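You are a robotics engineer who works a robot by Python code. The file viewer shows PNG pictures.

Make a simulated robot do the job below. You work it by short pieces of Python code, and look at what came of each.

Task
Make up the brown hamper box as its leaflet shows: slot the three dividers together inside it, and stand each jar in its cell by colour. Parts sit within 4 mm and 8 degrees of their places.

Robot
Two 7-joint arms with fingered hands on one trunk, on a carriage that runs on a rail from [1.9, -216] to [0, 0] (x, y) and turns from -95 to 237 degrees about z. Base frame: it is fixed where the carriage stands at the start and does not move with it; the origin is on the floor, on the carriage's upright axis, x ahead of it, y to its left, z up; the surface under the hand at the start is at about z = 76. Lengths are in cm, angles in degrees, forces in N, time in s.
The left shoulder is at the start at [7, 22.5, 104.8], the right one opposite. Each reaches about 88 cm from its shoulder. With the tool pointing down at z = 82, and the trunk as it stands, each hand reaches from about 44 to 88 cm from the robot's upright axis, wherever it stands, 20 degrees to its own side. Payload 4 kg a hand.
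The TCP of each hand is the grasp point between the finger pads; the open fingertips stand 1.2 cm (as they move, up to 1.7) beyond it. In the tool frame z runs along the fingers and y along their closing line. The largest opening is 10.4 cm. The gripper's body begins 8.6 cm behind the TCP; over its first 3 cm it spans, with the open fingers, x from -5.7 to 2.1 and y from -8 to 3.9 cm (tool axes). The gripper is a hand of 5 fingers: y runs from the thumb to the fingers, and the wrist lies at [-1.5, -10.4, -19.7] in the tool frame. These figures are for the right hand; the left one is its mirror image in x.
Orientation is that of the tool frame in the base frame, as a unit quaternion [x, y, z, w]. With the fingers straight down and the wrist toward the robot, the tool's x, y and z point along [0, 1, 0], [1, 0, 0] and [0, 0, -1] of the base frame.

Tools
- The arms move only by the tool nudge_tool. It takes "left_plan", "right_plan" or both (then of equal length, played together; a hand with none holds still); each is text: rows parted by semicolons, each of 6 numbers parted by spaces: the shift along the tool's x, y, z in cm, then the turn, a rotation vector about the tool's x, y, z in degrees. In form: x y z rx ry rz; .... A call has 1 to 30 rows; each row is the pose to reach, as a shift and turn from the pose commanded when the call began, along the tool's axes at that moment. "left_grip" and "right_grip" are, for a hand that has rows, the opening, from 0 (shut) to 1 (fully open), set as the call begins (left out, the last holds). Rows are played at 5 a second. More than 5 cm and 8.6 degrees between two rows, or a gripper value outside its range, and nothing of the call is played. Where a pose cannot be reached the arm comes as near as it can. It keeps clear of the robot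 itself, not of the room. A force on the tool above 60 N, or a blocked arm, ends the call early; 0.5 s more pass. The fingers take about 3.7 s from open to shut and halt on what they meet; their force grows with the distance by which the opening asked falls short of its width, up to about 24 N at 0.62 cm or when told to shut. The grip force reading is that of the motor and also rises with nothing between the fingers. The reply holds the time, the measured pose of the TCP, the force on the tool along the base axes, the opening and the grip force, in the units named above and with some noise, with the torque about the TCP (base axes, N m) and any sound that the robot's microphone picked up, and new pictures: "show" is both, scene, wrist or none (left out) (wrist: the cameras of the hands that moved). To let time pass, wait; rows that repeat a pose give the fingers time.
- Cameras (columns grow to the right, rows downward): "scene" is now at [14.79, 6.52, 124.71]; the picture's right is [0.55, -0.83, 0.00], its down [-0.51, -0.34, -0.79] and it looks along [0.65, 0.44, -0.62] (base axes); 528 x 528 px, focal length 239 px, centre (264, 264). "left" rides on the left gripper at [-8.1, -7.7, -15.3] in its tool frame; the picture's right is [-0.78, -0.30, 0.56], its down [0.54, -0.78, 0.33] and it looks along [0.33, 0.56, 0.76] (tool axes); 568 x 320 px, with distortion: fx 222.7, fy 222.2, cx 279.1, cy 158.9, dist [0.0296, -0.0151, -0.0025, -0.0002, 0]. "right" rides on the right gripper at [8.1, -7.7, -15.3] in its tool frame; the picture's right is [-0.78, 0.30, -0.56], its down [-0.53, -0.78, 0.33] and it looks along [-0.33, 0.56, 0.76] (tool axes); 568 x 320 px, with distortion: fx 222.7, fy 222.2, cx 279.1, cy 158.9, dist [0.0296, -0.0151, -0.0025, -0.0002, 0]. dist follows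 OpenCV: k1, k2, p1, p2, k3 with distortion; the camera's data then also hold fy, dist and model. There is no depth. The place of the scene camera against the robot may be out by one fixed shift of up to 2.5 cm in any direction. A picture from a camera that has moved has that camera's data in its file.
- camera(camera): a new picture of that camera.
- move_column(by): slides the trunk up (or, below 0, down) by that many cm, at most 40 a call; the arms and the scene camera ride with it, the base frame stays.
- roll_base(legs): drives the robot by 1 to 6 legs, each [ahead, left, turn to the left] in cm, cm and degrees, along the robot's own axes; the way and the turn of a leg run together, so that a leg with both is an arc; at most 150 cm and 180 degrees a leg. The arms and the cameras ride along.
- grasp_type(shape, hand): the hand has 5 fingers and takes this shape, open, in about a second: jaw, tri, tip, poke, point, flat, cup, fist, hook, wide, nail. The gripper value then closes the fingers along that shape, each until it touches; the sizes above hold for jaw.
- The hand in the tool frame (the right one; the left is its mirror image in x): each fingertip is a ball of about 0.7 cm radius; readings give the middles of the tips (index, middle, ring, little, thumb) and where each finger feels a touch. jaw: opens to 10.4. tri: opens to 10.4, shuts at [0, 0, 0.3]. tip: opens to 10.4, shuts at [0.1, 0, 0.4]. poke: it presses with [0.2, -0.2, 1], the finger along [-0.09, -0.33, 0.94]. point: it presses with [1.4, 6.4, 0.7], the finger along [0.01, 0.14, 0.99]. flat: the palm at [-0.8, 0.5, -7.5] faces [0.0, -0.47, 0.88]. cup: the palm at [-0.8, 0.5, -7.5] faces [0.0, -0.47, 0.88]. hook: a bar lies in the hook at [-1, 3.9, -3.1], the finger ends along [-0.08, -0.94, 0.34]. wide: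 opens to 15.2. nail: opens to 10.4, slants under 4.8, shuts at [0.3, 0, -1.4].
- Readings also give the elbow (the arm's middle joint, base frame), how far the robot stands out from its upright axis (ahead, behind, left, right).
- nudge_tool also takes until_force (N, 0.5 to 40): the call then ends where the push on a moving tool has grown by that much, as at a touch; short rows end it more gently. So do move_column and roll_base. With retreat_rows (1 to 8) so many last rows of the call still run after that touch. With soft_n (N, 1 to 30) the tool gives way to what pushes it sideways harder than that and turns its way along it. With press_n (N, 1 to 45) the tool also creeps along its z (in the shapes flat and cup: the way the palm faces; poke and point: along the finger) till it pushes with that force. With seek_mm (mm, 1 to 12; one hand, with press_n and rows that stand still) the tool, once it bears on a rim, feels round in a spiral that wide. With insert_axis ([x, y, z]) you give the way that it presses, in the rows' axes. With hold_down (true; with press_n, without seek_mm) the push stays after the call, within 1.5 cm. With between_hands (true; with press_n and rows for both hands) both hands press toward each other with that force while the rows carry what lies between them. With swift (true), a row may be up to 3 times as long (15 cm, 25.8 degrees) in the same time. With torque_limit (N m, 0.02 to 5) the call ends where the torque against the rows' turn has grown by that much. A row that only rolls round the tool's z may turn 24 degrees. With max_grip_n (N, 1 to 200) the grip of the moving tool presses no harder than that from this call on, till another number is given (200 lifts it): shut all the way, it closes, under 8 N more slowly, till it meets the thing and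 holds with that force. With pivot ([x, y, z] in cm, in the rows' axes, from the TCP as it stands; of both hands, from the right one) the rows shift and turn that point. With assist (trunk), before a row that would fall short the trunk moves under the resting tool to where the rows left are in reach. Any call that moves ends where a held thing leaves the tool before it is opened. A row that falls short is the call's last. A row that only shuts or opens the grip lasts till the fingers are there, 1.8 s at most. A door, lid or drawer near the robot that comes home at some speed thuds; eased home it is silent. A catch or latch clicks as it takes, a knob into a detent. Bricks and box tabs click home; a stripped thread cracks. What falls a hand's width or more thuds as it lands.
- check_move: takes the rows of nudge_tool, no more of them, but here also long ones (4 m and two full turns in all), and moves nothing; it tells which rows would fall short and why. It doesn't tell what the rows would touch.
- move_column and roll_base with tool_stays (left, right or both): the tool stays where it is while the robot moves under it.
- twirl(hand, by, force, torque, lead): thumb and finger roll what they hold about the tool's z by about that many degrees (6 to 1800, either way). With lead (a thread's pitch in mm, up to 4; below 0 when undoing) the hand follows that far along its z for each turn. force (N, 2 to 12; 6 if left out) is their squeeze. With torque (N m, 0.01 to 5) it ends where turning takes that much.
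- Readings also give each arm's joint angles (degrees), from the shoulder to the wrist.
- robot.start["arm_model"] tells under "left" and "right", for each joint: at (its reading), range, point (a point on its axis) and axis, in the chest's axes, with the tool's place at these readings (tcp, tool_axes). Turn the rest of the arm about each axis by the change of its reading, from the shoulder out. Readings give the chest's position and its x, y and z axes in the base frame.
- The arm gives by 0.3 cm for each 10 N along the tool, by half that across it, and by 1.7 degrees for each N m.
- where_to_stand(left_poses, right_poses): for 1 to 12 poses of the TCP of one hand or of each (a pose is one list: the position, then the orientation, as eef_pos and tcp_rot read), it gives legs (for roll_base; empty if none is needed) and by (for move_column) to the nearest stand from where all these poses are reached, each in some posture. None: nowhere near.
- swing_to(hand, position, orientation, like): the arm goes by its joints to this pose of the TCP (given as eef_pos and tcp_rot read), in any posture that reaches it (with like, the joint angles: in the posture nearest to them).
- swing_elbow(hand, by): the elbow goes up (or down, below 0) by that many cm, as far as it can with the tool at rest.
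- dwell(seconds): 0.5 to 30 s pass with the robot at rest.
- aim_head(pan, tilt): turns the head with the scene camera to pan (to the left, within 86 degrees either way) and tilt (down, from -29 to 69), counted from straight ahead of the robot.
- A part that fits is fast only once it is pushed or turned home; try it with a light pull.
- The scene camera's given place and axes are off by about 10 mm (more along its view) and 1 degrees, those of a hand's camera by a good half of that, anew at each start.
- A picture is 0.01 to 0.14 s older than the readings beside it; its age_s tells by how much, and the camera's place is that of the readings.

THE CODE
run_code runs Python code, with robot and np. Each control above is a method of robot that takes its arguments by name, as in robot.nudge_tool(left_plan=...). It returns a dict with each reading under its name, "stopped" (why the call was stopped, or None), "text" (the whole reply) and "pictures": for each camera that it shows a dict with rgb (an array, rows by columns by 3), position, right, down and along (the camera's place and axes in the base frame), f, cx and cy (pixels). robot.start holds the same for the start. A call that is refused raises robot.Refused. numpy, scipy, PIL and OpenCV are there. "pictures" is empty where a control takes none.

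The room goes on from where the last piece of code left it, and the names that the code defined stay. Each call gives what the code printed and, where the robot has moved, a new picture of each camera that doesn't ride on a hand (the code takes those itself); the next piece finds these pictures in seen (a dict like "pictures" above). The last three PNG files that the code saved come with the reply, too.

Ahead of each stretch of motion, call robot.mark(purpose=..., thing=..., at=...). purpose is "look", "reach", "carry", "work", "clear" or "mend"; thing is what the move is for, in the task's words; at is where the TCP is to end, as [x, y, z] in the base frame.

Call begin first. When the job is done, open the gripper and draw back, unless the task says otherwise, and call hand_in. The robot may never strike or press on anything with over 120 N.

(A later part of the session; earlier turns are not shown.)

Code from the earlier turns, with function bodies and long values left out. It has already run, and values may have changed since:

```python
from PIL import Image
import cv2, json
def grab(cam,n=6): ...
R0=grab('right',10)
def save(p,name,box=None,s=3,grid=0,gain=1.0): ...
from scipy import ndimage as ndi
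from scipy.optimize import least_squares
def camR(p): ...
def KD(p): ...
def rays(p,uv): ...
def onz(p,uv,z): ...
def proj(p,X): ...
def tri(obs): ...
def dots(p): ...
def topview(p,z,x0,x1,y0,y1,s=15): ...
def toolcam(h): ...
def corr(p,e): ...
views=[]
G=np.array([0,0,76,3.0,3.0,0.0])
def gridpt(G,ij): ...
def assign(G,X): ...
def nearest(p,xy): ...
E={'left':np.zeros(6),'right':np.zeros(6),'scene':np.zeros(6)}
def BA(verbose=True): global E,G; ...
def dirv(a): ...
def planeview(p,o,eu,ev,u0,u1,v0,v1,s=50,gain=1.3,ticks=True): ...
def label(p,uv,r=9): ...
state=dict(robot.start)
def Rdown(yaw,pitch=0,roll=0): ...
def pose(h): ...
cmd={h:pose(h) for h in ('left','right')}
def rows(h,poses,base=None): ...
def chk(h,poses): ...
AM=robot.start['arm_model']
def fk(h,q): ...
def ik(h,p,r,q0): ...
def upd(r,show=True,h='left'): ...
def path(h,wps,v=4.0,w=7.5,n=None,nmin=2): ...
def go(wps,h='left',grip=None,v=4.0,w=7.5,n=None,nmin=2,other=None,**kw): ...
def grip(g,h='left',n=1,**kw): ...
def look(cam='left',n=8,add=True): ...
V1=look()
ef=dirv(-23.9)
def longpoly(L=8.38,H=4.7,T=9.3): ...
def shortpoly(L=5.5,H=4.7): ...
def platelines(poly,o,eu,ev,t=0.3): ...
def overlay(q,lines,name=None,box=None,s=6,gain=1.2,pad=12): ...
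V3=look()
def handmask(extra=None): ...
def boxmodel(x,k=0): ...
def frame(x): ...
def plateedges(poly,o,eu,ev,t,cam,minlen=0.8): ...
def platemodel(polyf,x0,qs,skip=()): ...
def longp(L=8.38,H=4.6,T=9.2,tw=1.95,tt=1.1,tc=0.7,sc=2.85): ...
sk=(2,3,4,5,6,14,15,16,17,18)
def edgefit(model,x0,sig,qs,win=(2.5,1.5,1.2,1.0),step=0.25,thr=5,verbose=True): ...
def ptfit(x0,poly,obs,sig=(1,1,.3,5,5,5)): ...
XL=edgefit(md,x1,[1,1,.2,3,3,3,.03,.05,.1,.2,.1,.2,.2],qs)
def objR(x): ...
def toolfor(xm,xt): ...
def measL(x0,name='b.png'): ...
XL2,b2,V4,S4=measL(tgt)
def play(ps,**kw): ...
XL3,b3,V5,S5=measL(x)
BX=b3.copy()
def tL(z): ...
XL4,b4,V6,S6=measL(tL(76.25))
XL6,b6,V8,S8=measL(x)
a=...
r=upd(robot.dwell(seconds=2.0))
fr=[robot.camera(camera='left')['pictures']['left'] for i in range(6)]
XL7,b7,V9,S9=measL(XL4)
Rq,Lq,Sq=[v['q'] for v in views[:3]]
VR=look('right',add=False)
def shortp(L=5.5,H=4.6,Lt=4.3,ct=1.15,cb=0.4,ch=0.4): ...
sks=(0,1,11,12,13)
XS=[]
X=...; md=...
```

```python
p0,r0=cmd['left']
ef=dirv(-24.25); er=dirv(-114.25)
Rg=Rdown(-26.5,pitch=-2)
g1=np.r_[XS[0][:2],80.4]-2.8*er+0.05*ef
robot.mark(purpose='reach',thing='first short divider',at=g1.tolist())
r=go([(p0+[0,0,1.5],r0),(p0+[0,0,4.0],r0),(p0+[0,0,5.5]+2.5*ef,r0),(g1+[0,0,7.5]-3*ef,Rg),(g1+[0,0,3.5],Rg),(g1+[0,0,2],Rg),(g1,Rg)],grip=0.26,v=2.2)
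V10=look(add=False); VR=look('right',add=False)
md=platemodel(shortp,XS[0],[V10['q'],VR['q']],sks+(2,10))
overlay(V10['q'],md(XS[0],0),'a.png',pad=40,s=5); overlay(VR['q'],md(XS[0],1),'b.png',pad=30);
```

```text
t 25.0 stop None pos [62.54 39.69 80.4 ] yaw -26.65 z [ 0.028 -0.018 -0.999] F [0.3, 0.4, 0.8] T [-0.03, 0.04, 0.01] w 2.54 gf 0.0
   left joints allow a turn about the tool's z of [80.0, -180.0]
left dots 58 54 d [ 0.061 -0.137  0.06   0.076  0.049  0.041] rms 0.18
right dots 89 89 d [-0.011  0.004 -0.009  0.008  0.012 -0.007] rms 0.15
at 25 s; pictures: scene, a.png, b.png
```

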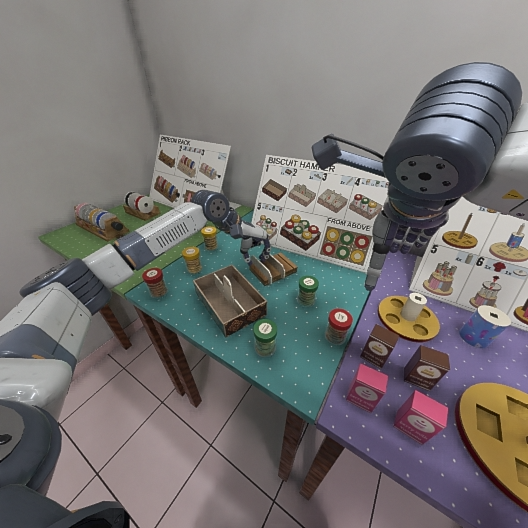

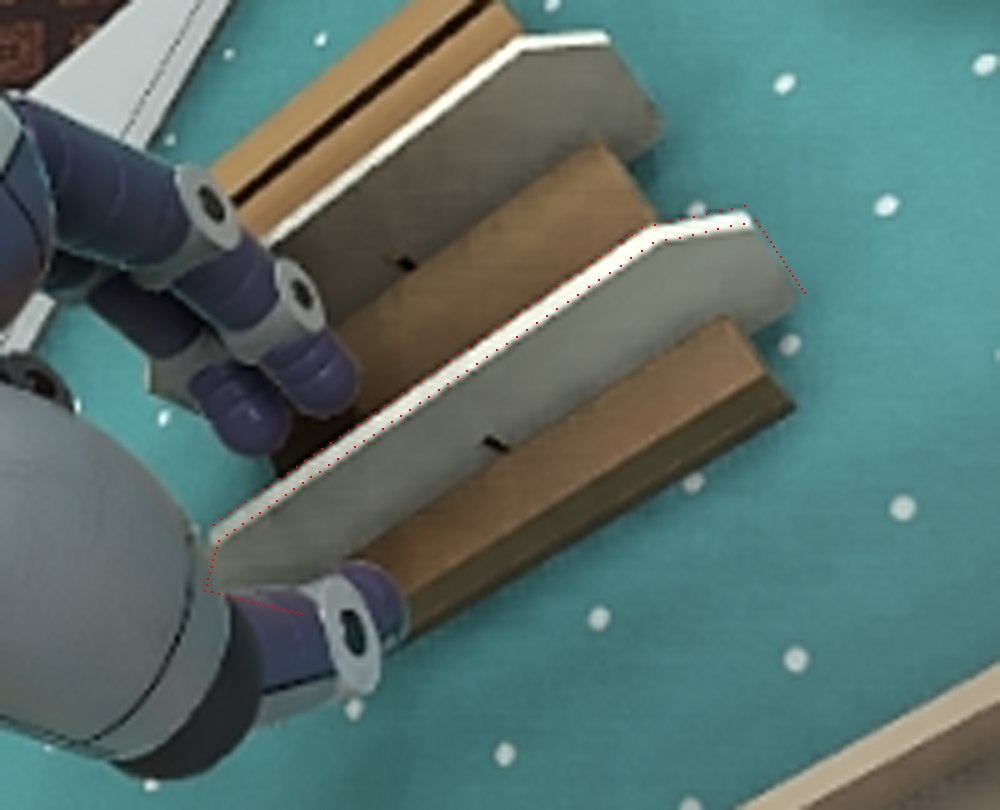

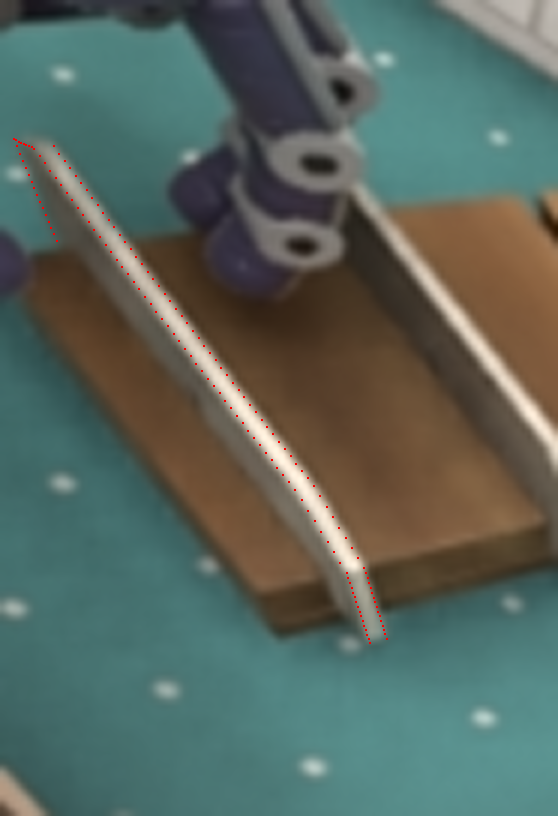

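```python
r=grip(0.0,max_grip_n=12)
bf=dirv(BX[2]); br=dirv(BX[2]-90); bc=np.array([BX[0],BX[1],0])
def tS(z,u,X): return np.r_[bc+u*br+[0,0,z],BX[2]-90,0,0,X[6:]]
pe,Re=toolfor(XS[0],tS(86.0,-2.95,XS[0]))
print(pe)
Rm=Rdown(-45,pitch=-2)
w=[(g1+[0,0,2],Rg),(g1+[0,0,5],Rg),(g1+[-1.5,0,9.5],Rm),((pe+g1)/2*[1,1,0]+[-2,0,91],Rdown(-90,pitch=-2)),(pe,Re)]
c=chk('left',path('left',w,v=2.5))
if 'every row is in reach' in c['text']:
    robot.mark(purpose='carry',thing='first short divider',at=(pe-[0,0,9.75]).tolist())
    r=go(w,v=2.5); print(state['left_joint angles'])
    V11=look(add=False); S11=look('scene',add=False)
    save(V11['p'],'l.png',None,2)
```

```text
t 27.0 stop None pos [62.57 39.67 80.42] yaw -26.66 z [ 0.028 -0.015 -0.999] F [0.6, 0.5, 0.0] T [0.02, -0.02, -0.02] w 0.01 gf 12.0
   left_mean force [-0.15, 0.14, 0.23]
   left_touch [[-0.88, 0.15, 0.3], [0.83, 0.1, 0.37], None, None, [0.0, -0.22, 0.31]]
   right_mean force [0.05, -0.01, -0.24]
   left joints allow a turn about the tool's z of [80.0, -180.0]
  tips [[-0.87, 0.75, 0.39], [0.84, 0.65, 0.33], [2.49, -0.85, -6.1], [3.63, -0.81, -6.74], [0.06, -0.66, 0.28]]
[51.159 39.574 89.783]
left every row is in reach
left fingertips at the last pose, as now bent (base frame): [[50.3, 39.3, 89.5], [51.8, 38.8, 89.5], [54.0, 39.5, 96.0], [55.1, 39.1, 96.5], [51.6, 40.3, 89.5]]
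t 30.8 stop None pos [51.45 39.78 89.91] yaw -113.90 z [-0.01  -0.029 -1.   ] F [0.2, 0.7, -0.9] T [-0.05, 0.04, -0.01] w 0.01 gf 11.8
   left_touch [[-0.93, 0.27, 0.33], [0.78, 0.11, 0.47], None, None, [-0.04, -0.18, 0.31]]
   left joints allow a turn about the tool's z of [70.0, -270.0]
  cmd reset; wanted [51.159 39.574 89.783]
[75.8, 57.9, -57.3, 67.9, 115.2, -113.5, -93.9]
Traceback (most recent call last):
  File "code28", line 13, in <module>
    V11=look(add=False); S11=look('scene',add=False)
  File "code12", line 42, in look
    p=grab(cam,n); q=corr(p,E[cam]); D=dots(p); X=onz(q,D,G[2]); ij,e=assign(G,X)
                                                  ~~~^^^^^^^^^^
  File "code4", line 16, in onz
    d=rays(p,uv); o=np.array(p['position'],float)
  File "code4", line 12, in rays
    n=cv2.undistortPointsIter(uv,K,D,None,None,(3,50,1e-9)).reshape(-1,2)
      ~~~~~~~~~~~~~~~~~~~~~~~^^^^^^^^^^^^^^^^^^^^^^^^^^^^^^
cv2.error: OpenCV(4.12.0) /io/opencv/modules/calib3d/src/undistort.dispatch.cpp:347: error: (-215:Assertion failed) CV_IS_MAT(_src) && CV_IS_MAT(_dst) && (_src->rows == 1 || _src->cols == 1) && (_dst->rows == 1 || _dst->cols == 1) && _src->cols + _src->rows - 1 == _dst->rows + _dst->cols - 1 && (CV_MAT_TYPE(_src->type) == CV_32FC2 || CV_MAT_TYPE(_src->type) == CV_64FC2) && (CV_MAT_TYPE(_dst->type) == CV_32FC2 || CV_MAT_TYPE(_dst->type) == CV_64FC2) in function 'cvUndistortPointsInternal'
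at 31 s; pictures: scene
```

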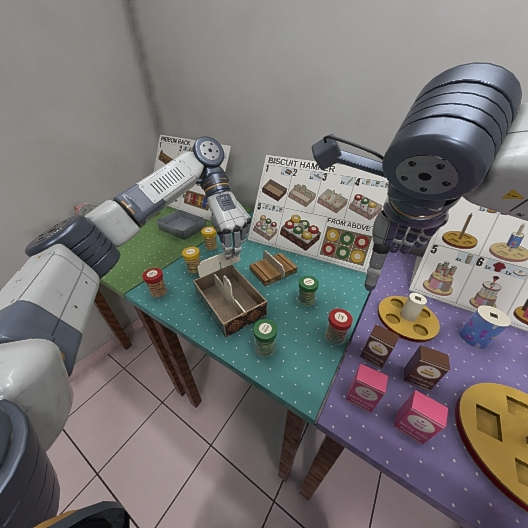

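```python
print(r['text'])
p=grab('left',8); save(p,'l.png',None,2); print(p['rgb'][100,480],p['rgb'][250,450],p['rgb'][30,300])
```

```text
time: 30.8
left_eef_pos: [51.45, 39.78, 89.91]
left_tcp_rot: [0.978, -0.207, -0.002, 0.015]
left_wrist_force: [0.2, 0.7, -0.9]
left_torque: [-0.05, 0.04, -0.01]
left_gripper_width: 0.01
left_gripper_force: 11.8
left_shape: tri
left_fingertips: [[-0.87, 0.75, 0.39], [0.74, 0.52, 0.42], [2.55, -0.46, -6.45], [3.79, -0.58, -7.09], [0.06, -0.66, 0.28]]
left_touch: [[-0.93, 0.27, 0.33], [0.78, 0.11, 0.47], -, -, [-0.04, -0.18, 0.31]]
left_joint angles: [75.8, 57.9, -57.3, 67.9, 115.2, -113.5, -93.9]
left_elbow: [26.19, 50.53, 101.37]
right_eef_pos: [51.52, 7.25, 100.55]
right_tcp_rot: [0.707, 0.707, 0.0, 0.001]
right_wrist_force: [0.4, 0.0, 0.1]
right_torque: [0.0, 0.03, -0.01]
right_gripper_width: 10.38
right_gripper_force: 0.1
right_shape: jaw
right_fingertips: [[0.61, 5.76, 0.3], [-1.04, 5.92, 0.44], [-2.79, 5.91, 0.06], [-4.27, 5.67, -1.89], [0.02, -5.89, 0.17]]
right_joint angles: [107.1, 8.8, -81.8, 96.5, -109.1, 96.8, -94.9]
right_elbow: [39.33, -25.79, 114.95]
left joints allow a turn about the tool's z of: [70.0, -270.0]
trunk travel left (down, up): [-54.3, 39.7]
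robot x, y, heading: [0.14, -0.21, -0.2]
stands out: [62.5, 22.8, 57.7, 238.1]
chest position: [0.08, 0.06, 104.92]
chest axes: [[1.0, 0.0, 0.0001], [0.0, 1.0, -0.0001], [-0.0001, 0.0001, 1.0]]
head pan, tilt: [33.7, 38.2]
[30.5   31.25  32.625] [14.375 15.625 16.375] [31.375 32.625 34.125]
at 31 s; pictures: l.png
```

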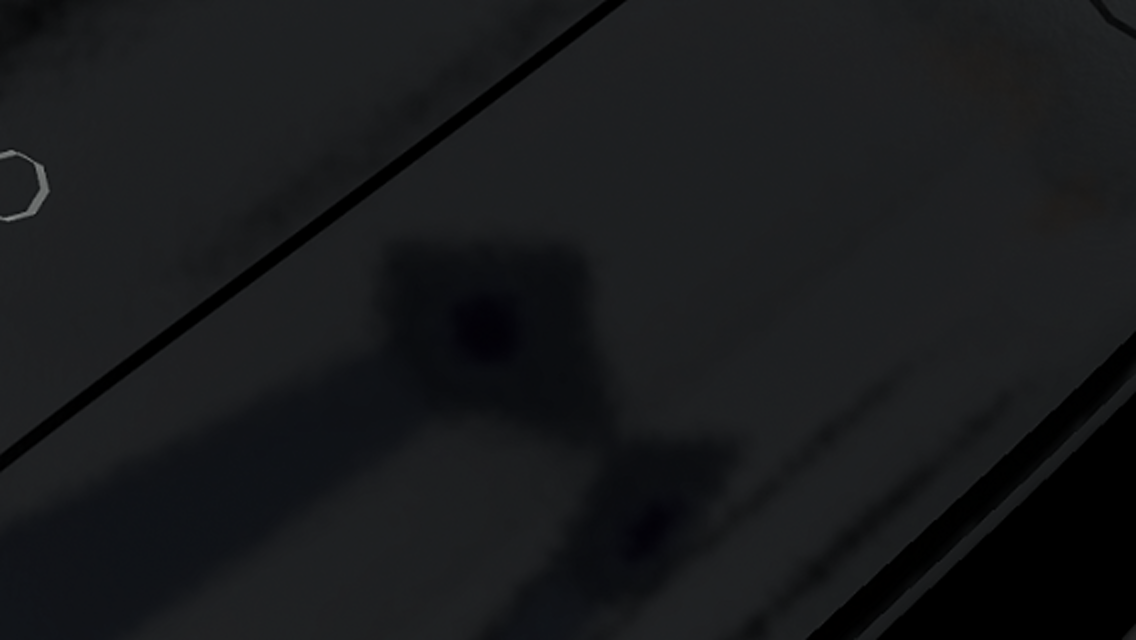

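```python
def camgap(q):
    p,r_,pts=fk('left',q); c=p+r_.apply([-8.1,-7.7,-15.3]); a,b=pts[3],pts[5]; t=np.clip((c-a)@(b-a)/((b-a)@(b-a)),0,1); return np.linalg.norm(a+t*(b-a)-c)
def ike(p,r,q0,ze):
    h='left'; lo,hi=np.array(AM[h]['range']).T
    def f(q):
        a,b,pts=fk(h,q); return np.r_[a-p,(r.inv()*b).as_rotvec(degrees=True)*0.3,(pts[3][2]-ze)*0.1]
    s=least_squares(f,np.clip(q0,lo+1.1,hi-1.1),bounds=(lo+1,hi-1)); return s.x,np.linalg.norm(s.fun[:6])
q=np.array(state['left_joint angles']); print(camgap(q))
for dz in (0,-4.5,-9.7):
    for ze in (107,112,116,119):
        qq,e=ike(pe+[0,0,dz],Re,q,ze); print(dz,ze,np.round(qq),round(e,2),round(camgap(qq),1))
```

```text
1.8566461453802692
0 107 [  97.   61.  -93.   69.  130. -103. -100.] 0.0 3.7
0 112 [ 115.   58. -123.   69.  143.  -96. -108.] 0.0 5.3
0 116 [ 125.   53. -144.   69.  155.  -92. -115.] 0.0 6.5
0 119 [ 126.   52. -146.   69.  156.  -91. -116.] 0.02 6.6
-4.5 107 [  98.   61. -103.   69.  133.  -96. -106.] 0.0 5.1
-4.5 112 [ 115.   57. -132.   69.  147.  -90. -113.] 0.0 6.6
-4.5 116 [ 121.   52. -146.   69.  156.  -87. -119.] 0.01 7.3
-4.5 119 [ 121.   52. -146.   69.  156.  -87. -119.] 0.03 7.3
-9.7 107 [  99.   59. -115.   68.  138.  -89. -112.] 0.0 6.6
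-9.7 112 [ 113.   53. -143.   69.  154.  -83. -121.] 0.0 8.0
-9.7 116 [ 115.   52. -146.   69.  156.  -82. -122.] 0.03 8.1
-9.7 119 [ 115.   52. -146.   69.  156.  -82. -122.] 0.05 8.1
at 31 s; pictures: none, as the robot has not moved
```

```python
robot.mark(purpose='mend',thing='first short divider',at=pose('left')[0].tolist())
r=upd(robot.swing_elbow(hand='left',by=12)); print(state['left_joint angles'],state['left_elbow'])
cmd['left']=pose('left')
p=grab('left',2); save(p,'l.png',None,2)
V11=look(add=False); S11=look('scene',add=False)
save(V11['p'],'l.png',None,2); save(S11['p'],'a.png',(180,235,280,340),9)
```

```text
t 32.9 stop None pos [51.35 39.54 89.98] yaw -113.79 z [-0.01  -0.027 -1.   ] F [-0.4, 0.7, -0.3] T [0.06, 0.01, 0.0] w 0.01 gf 12.2
   left_touch [[-0.99, 0.2, 0.31], [0.79, 0.11, 0.42], None, None, [-0.01, -0.22, 0.23]]
[118.2, 56.3, -129.8, 67.9, 146.7, -95.1, -110.1] [25.1, 49.81, 112.97]
left dots 56 56 d [ 0.04   0.01   0.099 -0.127  0.12  -0.026] rms 0.24
scene dots 96 95 d [-0.003 -0.031  0.007 -0.036 -0.011 -0.026] rms 0.20
at 33 s; pictures: scene, l.png, a.png
```

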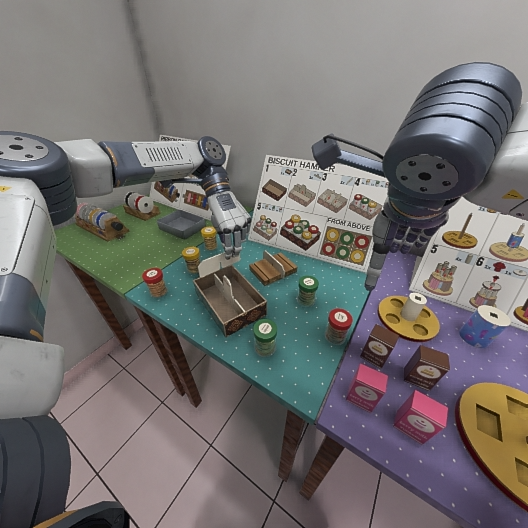

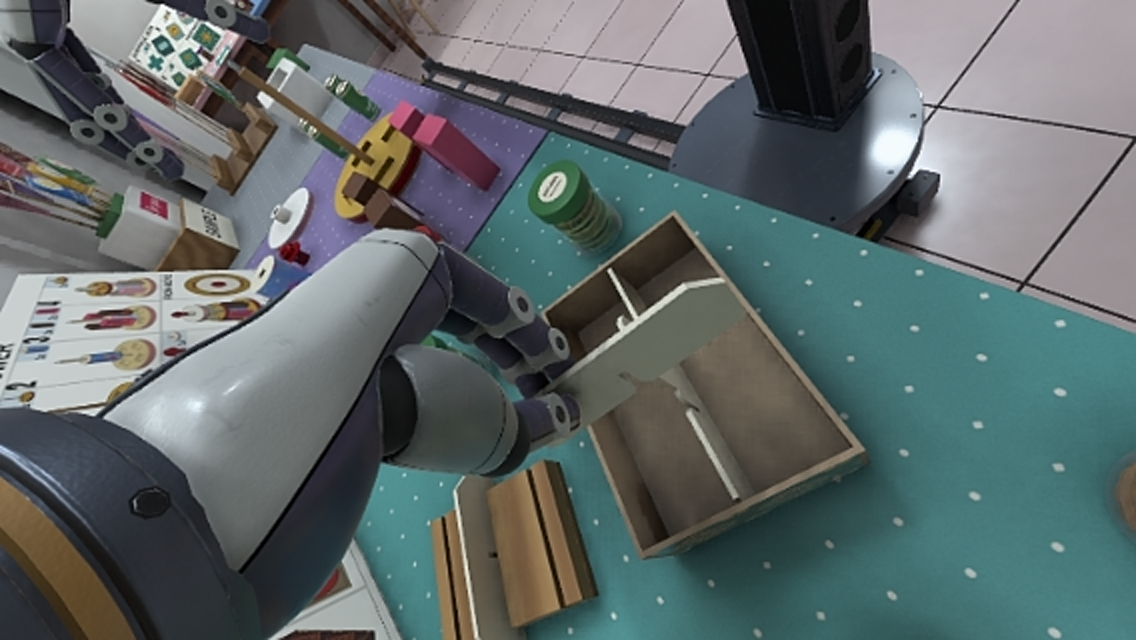

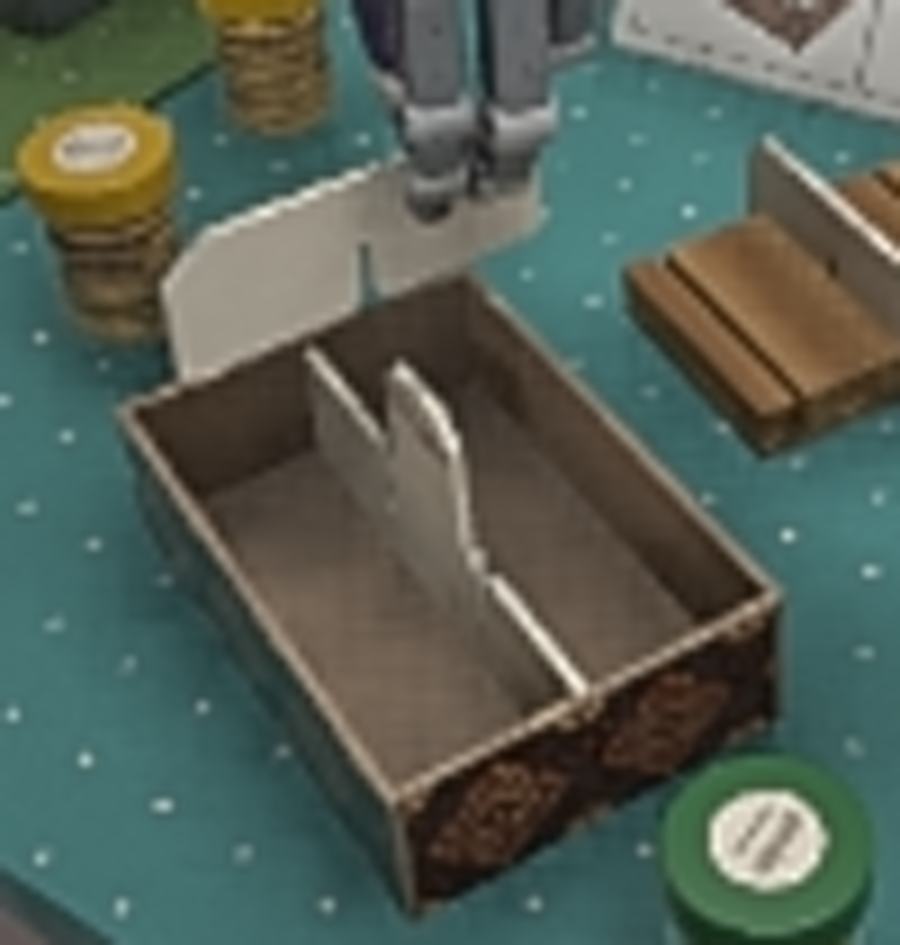

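```python
views.append(V10); views.append(V11); BA(False); print(G,E)
Rq,Lq,Sq=[v['q'] for v in views[:3]]
S11=look('scene',add=False)
V11['q']['mask']=handmask()
qs=[V11['q'],S11['q']]
BX=edgefit(boxmodel,BX,[1,1,3,.05,.02,.02,.01],qs,win=(1.3,1.0,0.8))
bf=dirv(BX[2]); br=dirv(BX[2]-90); bc=np.array([BX[0],BX[1],0])
save(V11['p'],'l.png',(270,125,390,260),8,grid=10,gain=1.2)
x0=tS(86.2,-2.95,XS[0]); x0[:2]+=[0.19,-0.03]; x0[7:]=[5.6,4.6,4.35,1.2,0.01,0.01]
q=V11['q']; s=S11['q']
x1=ptfit(x0,None,[(q,(5.6,3.4,0),(361,140.5)),(q,(4.35,4.6,0),(342.5,141.7)),(q,(0,2.3,-.15),(311.5,187.5)),(s,(0,2.3,.15),(220,261.7)),(s,(5.6,3.4,0),(197.7,266)),(s,(-5.6,0,.15),(239.3,259.8))])
md=platemodel(shortp,x1,qs,(13,))
X=edgefit(md,x1,[1,1,.2,3,3,3,.02,.05,.05,.1,.1,.001,.001],qs,win=(1.5,1.2,1,.8))
overlay(q,md(X,0),'a.png',s=8); overlay(s,md(X,1),'b.png',s=10); XH=X
```

```text
[56.081 25.36  75.96   2.999  2.976  0.479] {'left': array([ 0.124,  0.114, -0.464, -0.017,  0.485,  0.388]), 'right': array([ 0.333, -0.29 ,  0.159,  0.287,  0.365, -0.076]), 'scene': array([ 0.981, -0.185,  1.093, -0.328,  0.306,  0.224])}
scene dots 97 96 d [-0.006 -0.032  0.007 -0.038 -0.009 -0.029] rms 0.20
fit [ 47.549  37.899 -21.577  80.945   8.804   6.004   0.319] 
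 sd [0.006 0.008 0.055 0.015 0.007 0.007 0.006] n [378, 380] med px 0.09
pt [  48.845   40.895   86.033 -109.201    5.704   -0.433] [ 0.768 -0.643 -0.693  0.845 -0.317 -0.182 -0.31  -0.307 -0.095  0.747 -0.136 -0.079  0.01   0.141 -0.278  0.238  0.57  -0.043]
fit [  48.731   40.753   86.011 -109.224    2.787    0.228    0.315    5.59     4.63     4.358    1.186    0.01     0.01 ] 
 sd [0.018 0.029 0.031 0.24  0.436 0.353 0.013 0.021 0.034 0.058 0.059 0.001 0.001] n [97, 157] med px 0.17
at 33 s; pictures: l.png, a.png, b.png
```

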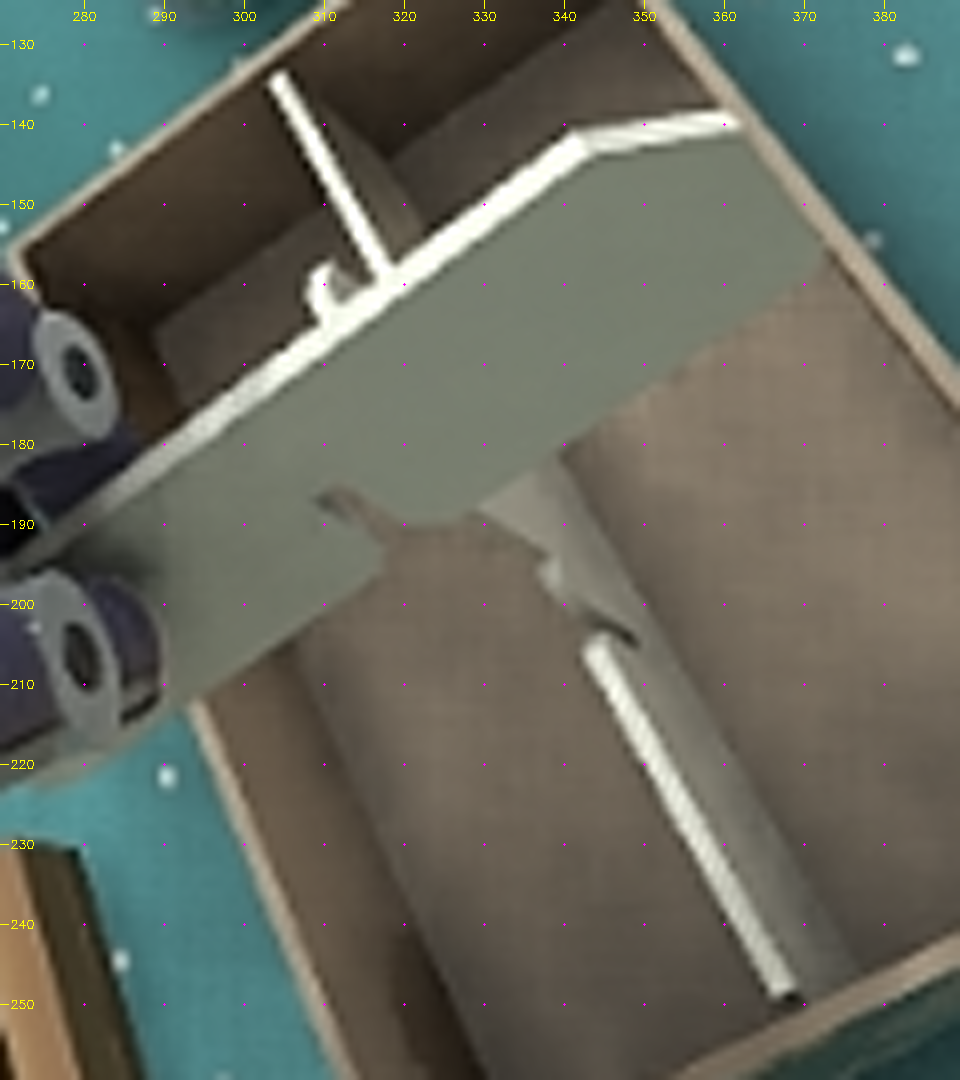

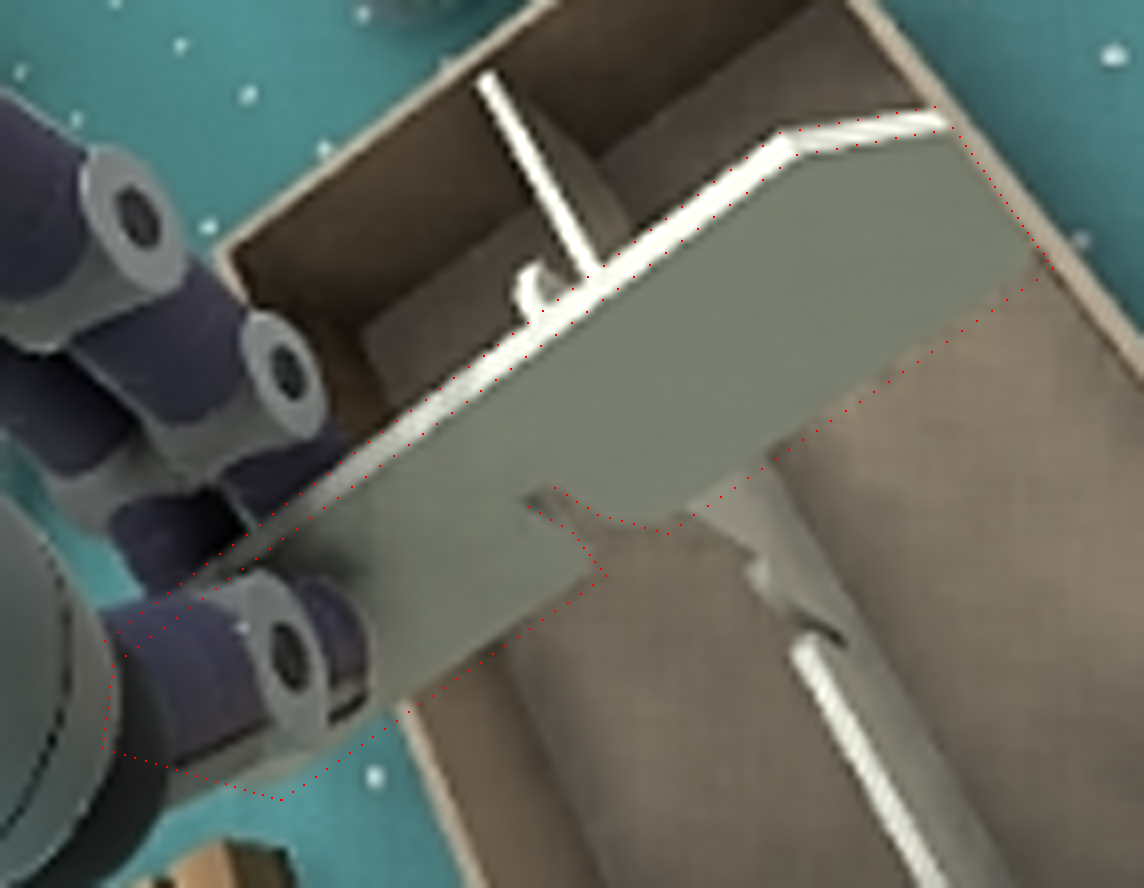

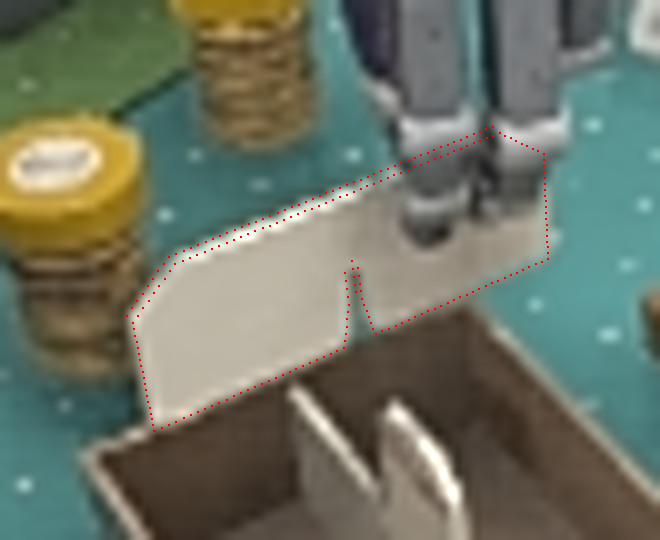

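```python
x1=XH.copy(); x1[4]=0.3; x1[:3]+=0.17*br+[0,0,0.1]
md=platemodel(shortp,x1,qs,(13,))
X=edgefit(md,x1,[1,1,.3,3,3,3,.02,.05,.05,.1,.1,.001,.001],qs,win=(1.8,1.5,1.2,1,.8),thr=4)
overlay(q,md(X,0),'a.png',s=8); XH=X
p_,Rt=pose('left'); o_,eu_,ev_,n_=frame(X); print('grip pt in tool',Rt.inv().apply(o_+3.45*ev_-2.8*eu_-p_))
# long divider, masks for the held plate
def polymask(q,poly,x,grow=2):
    o,eu,ev,n=frame(x); m=np.zeros(q['rgb'].shape[:2],np.uint8)
    for sgn in (-.15,.15): cv2.fillPoly(m,[proj(q,[o+a*eu+b*ev+sgn*n for a,b in poly]).round().astype(np.int32)],1)
    return ndi.binary_dilation(m>0,iterations=grow)
qa=dict(q); qa['mask']=handmask()|polymask(q,shortp(*X[7:]),X); sa=dict(s); sa['mask']=polymask(s,shortp(*X[7:]),X)
x0=np.array([BX[0],BX[1],76.22,BX[2]-0.3,0,0,0.31,8.4,4.6,9.1,1.9,1.12,0.78])
ml=platemodel(longp,x0,[qa,sa],sk)
XLs=edgefit(ml,x0,[1,1,.1,3,.05,.05,.02,.03,.05,.1,.05,.1,.1],[qa,sa],win=(1.3,1,.8))
d=XLs[:3]-bc; print('long rel box',d@br,d@bf,XLs[3]-BX[2])
o_,eu_,ev_,n_=frame(XLs)
overlay(q,platelines(longp(*XLs[7:]),o_,eu_,ev_),'b.png',s=8)
for nm,qq,uv in (('L slot outer',q,(343.3,205)),('L end',q,(367.8,248.8)),('R end',q,(304,133.8)),('L slot inner',q,(338.2,196.5))):
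    P=onz(qq,uv,XLs[2]+4.6)[0]-bc; print(nm,P@br,P@bf)
Image.fromarray(np.vstack([planeview(v['q'],frame(x)[0]-0.15*frame(x)[3],frame(x)[1],frame(x)[2],-9,9,-1,6,60,1.2) for v,x in ((V3,XL),(V11,XH))])).save('c.png')
```

```text
fit [  48.728   40.636   86.098 -109.134    0.595    0.063    0.303    5.618    4.641    4.376    1.233    0.01     0.01 ] 
 sd [0.017 0.016 0.026 0.197 0.257 0.33  0.012 0.02  0.03  0.058 0.059 0.001 0.001] n [120, 157] med px 0.12
grip pt in tool [-0.045 -0.149  0.432]
fit [ 47.495  37.838  76.197 -22.127  -0.023   0.001   0.312   8.403   4.536   9.064   1.949   1.107   0.773] 
 sd [0.016 0.03  0.056 0.068 0.048 0.05  0.012 0.024 0.04  0.071 0.037 0.09  0.089] n [157, 197] med px 0.12
long rel box 0.07676414982927625 -0.02846820874482733 -0.5500609335632447
L slot outer -3.305560196564434 -0.014138047457925445
L end -8.23762416819651 0.023827328229699914
R end 8.294007425735932 -0.14073448392265278
L slot inner -2.167359173705684 0.01284066366511153
at 33 s; pictures: a.png, b.png, c.png
```

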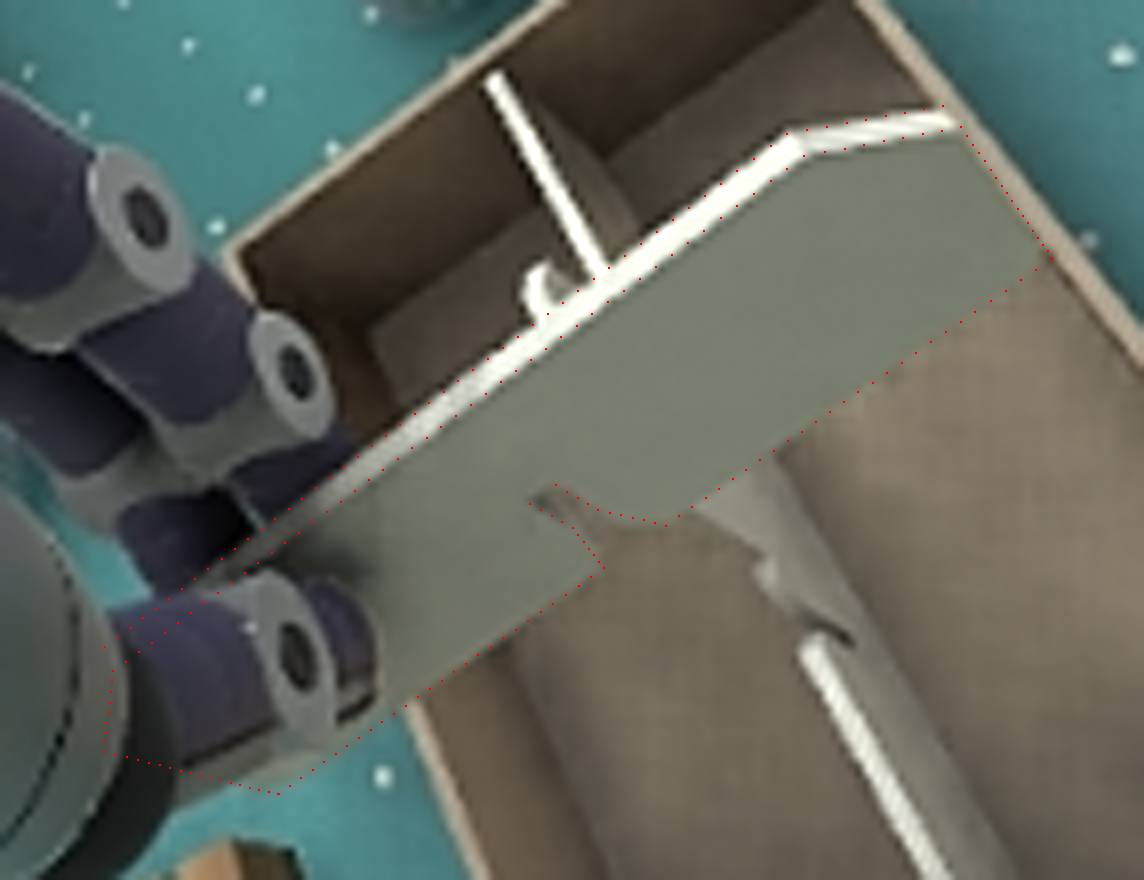

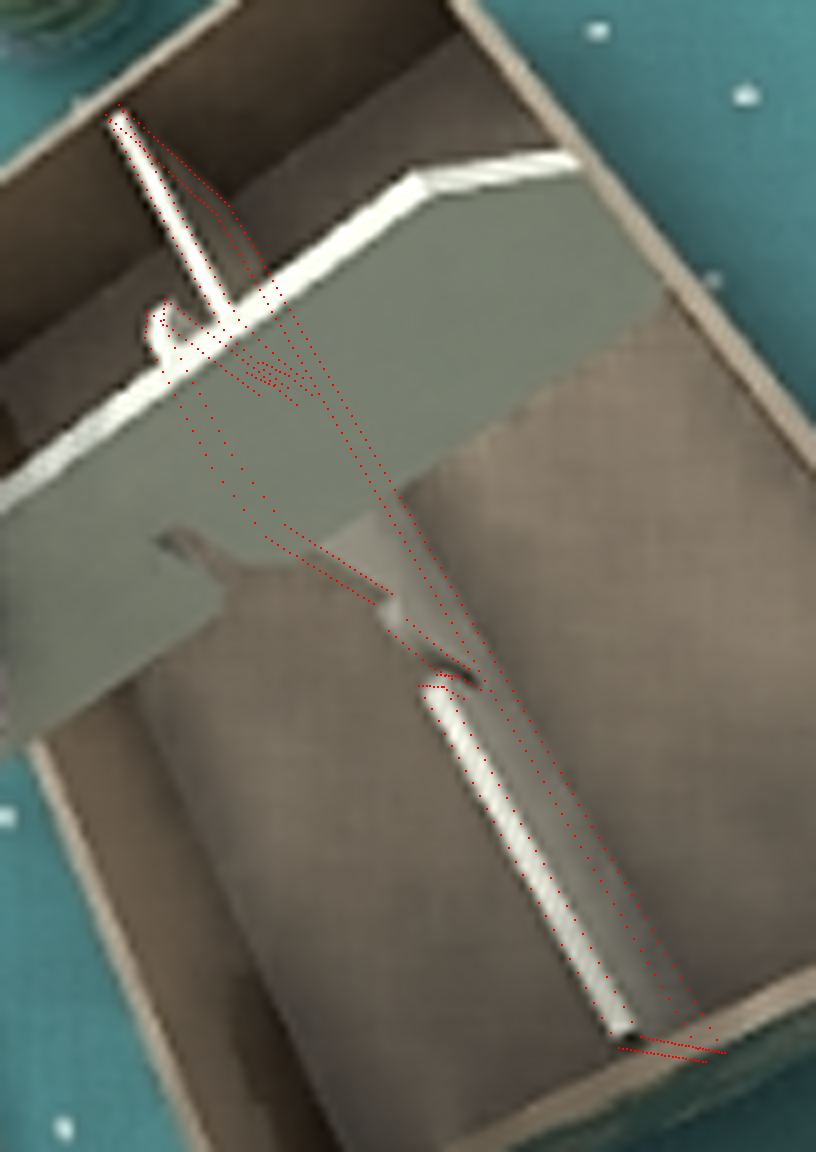

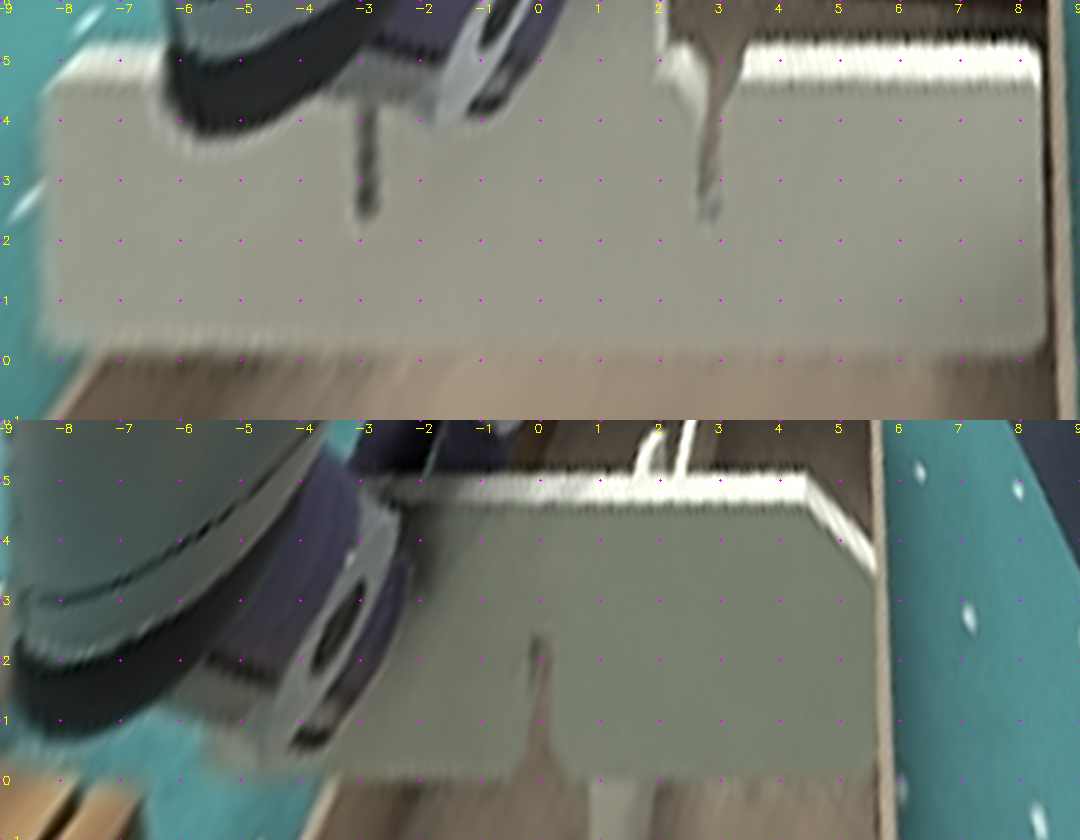

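```python
robot.mark(purpose='carry',thing='first short divider',at=[51.2,39.5,80.1])
def tS(z,u,X,v=0,yaw=-0.3): return np.r_[bc+u*br+v*bf+[0,0,z],BX[2]-90+yaw,0,0,X[6:]]
r=go([toolfor(XH,tS(84.5,-2.86,XH)),toolfor(XH,tS(81.45,-2.81,XH))],v=1.3)
print(state['left_joint angles'],state['left_elbow'])
def measS(x0,lean_try=(0,)):
    V=look(add=False); S=look('scene',add=False); V['q']['mask']=handmask(); qs=[V['q'],dict(S['q'])]
    tab=[(1.95,4.6),(1.95,9.1),(-1.95,9.1),(-1.95,4.6)]
    u=(x0[:3]-bc)@br
    if u<0: qs[1]['mask']=polymask(S['q'],tab,XLs,1)
    else: qs[0]=dict(qs[0]); qs[0]['mask']=handmask()|polymask(V['q'],tab,XLs,2)
    md=platemodel(shortp,x0,qs,(13,))
    X=edgefit(md,x0,[1,1,.15,3,1.5,1.5,.02,.03,.03,.05,.05,.001,.001],qs,win=(2.0,1.5,1.2,1,.8),thr=4)
    b=edgefit(boxmodel,BX,[1,1,3,.02,.02,.02,.01],qs,win=(1.3,1.0,0.8))
    o_,eu_,ev_,n_=frame(XLs)
    overlay(V['q'],md(X,0)+boxmodel(b),'b.png',s=5); overlay(S['q'],md(X,1)+boxmodel(b),'c.png',s=9)
    d=X[:3]-[b[0],b[1],0]; print('rel box: right %.3f fwd %.3f yaw %.2f'%(d@dirv(b[2]-90),d@dirv(b[2]),X[3]-b[2]+90))
    return X,b,V,S
XH2,b,V12,S12=measS(tS(81.45,-2.81,XH))
save(V12['p'],'a.png',(280,130,390,260),8,gain=1.3)
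```

```text
t 34.3 stop None pos [51.23 39.27 85.19] yaw -116.49 z [-0.019 -0.039 -0.999] F [-1.5, 0.0, -0.9] T [-0.03, 0.01, 0.01] w 0.01 gf 12.4
   left_touch [[-0.93, 0.23, 0.29], [0.72, 0.09, 0.39], None, None, [0.03, -0.25, 0.31]]
   left joints allow a turn about the tool's z of [70.0, -260.0]
[106.1, 58.4, -117.3, 68.1, 139.8, -95.1, -111.1] [25.72, 50.65, 109.06]
left dots 52 50 d [-0.054  0.035  0.17   0.013  0.046  0.06 ] rms 0.26
scene dots 92 90 d [-0.013 -0.018 -0.026 -0.012  0.    -0.024] rms 0.20
fit [  48.511   40.424   81.541 -112.081   -0.074    0.592    0.295    5.622    4.63     4.39     1.233    0.01     0.01 ] 
 sd [0.016 0.017 0.024 0.189 0.244 0.33  0.012 0.017 0.024 0.041 0.041 0.001 0.001] n [119, 138] med px 0.13
fit [ 47.545  37.895 -21.613  80.951   8.8     6.002   0.318] 
 sd [0.006 0.008 0.049 0.011 0.007 0.007 0.005] n [345, 373] med px 0.09
rel box: right -2.706 fwd -0.033 yaw -0.47
at 34 s; pictures: scene, b.png, c.png, a.png
```

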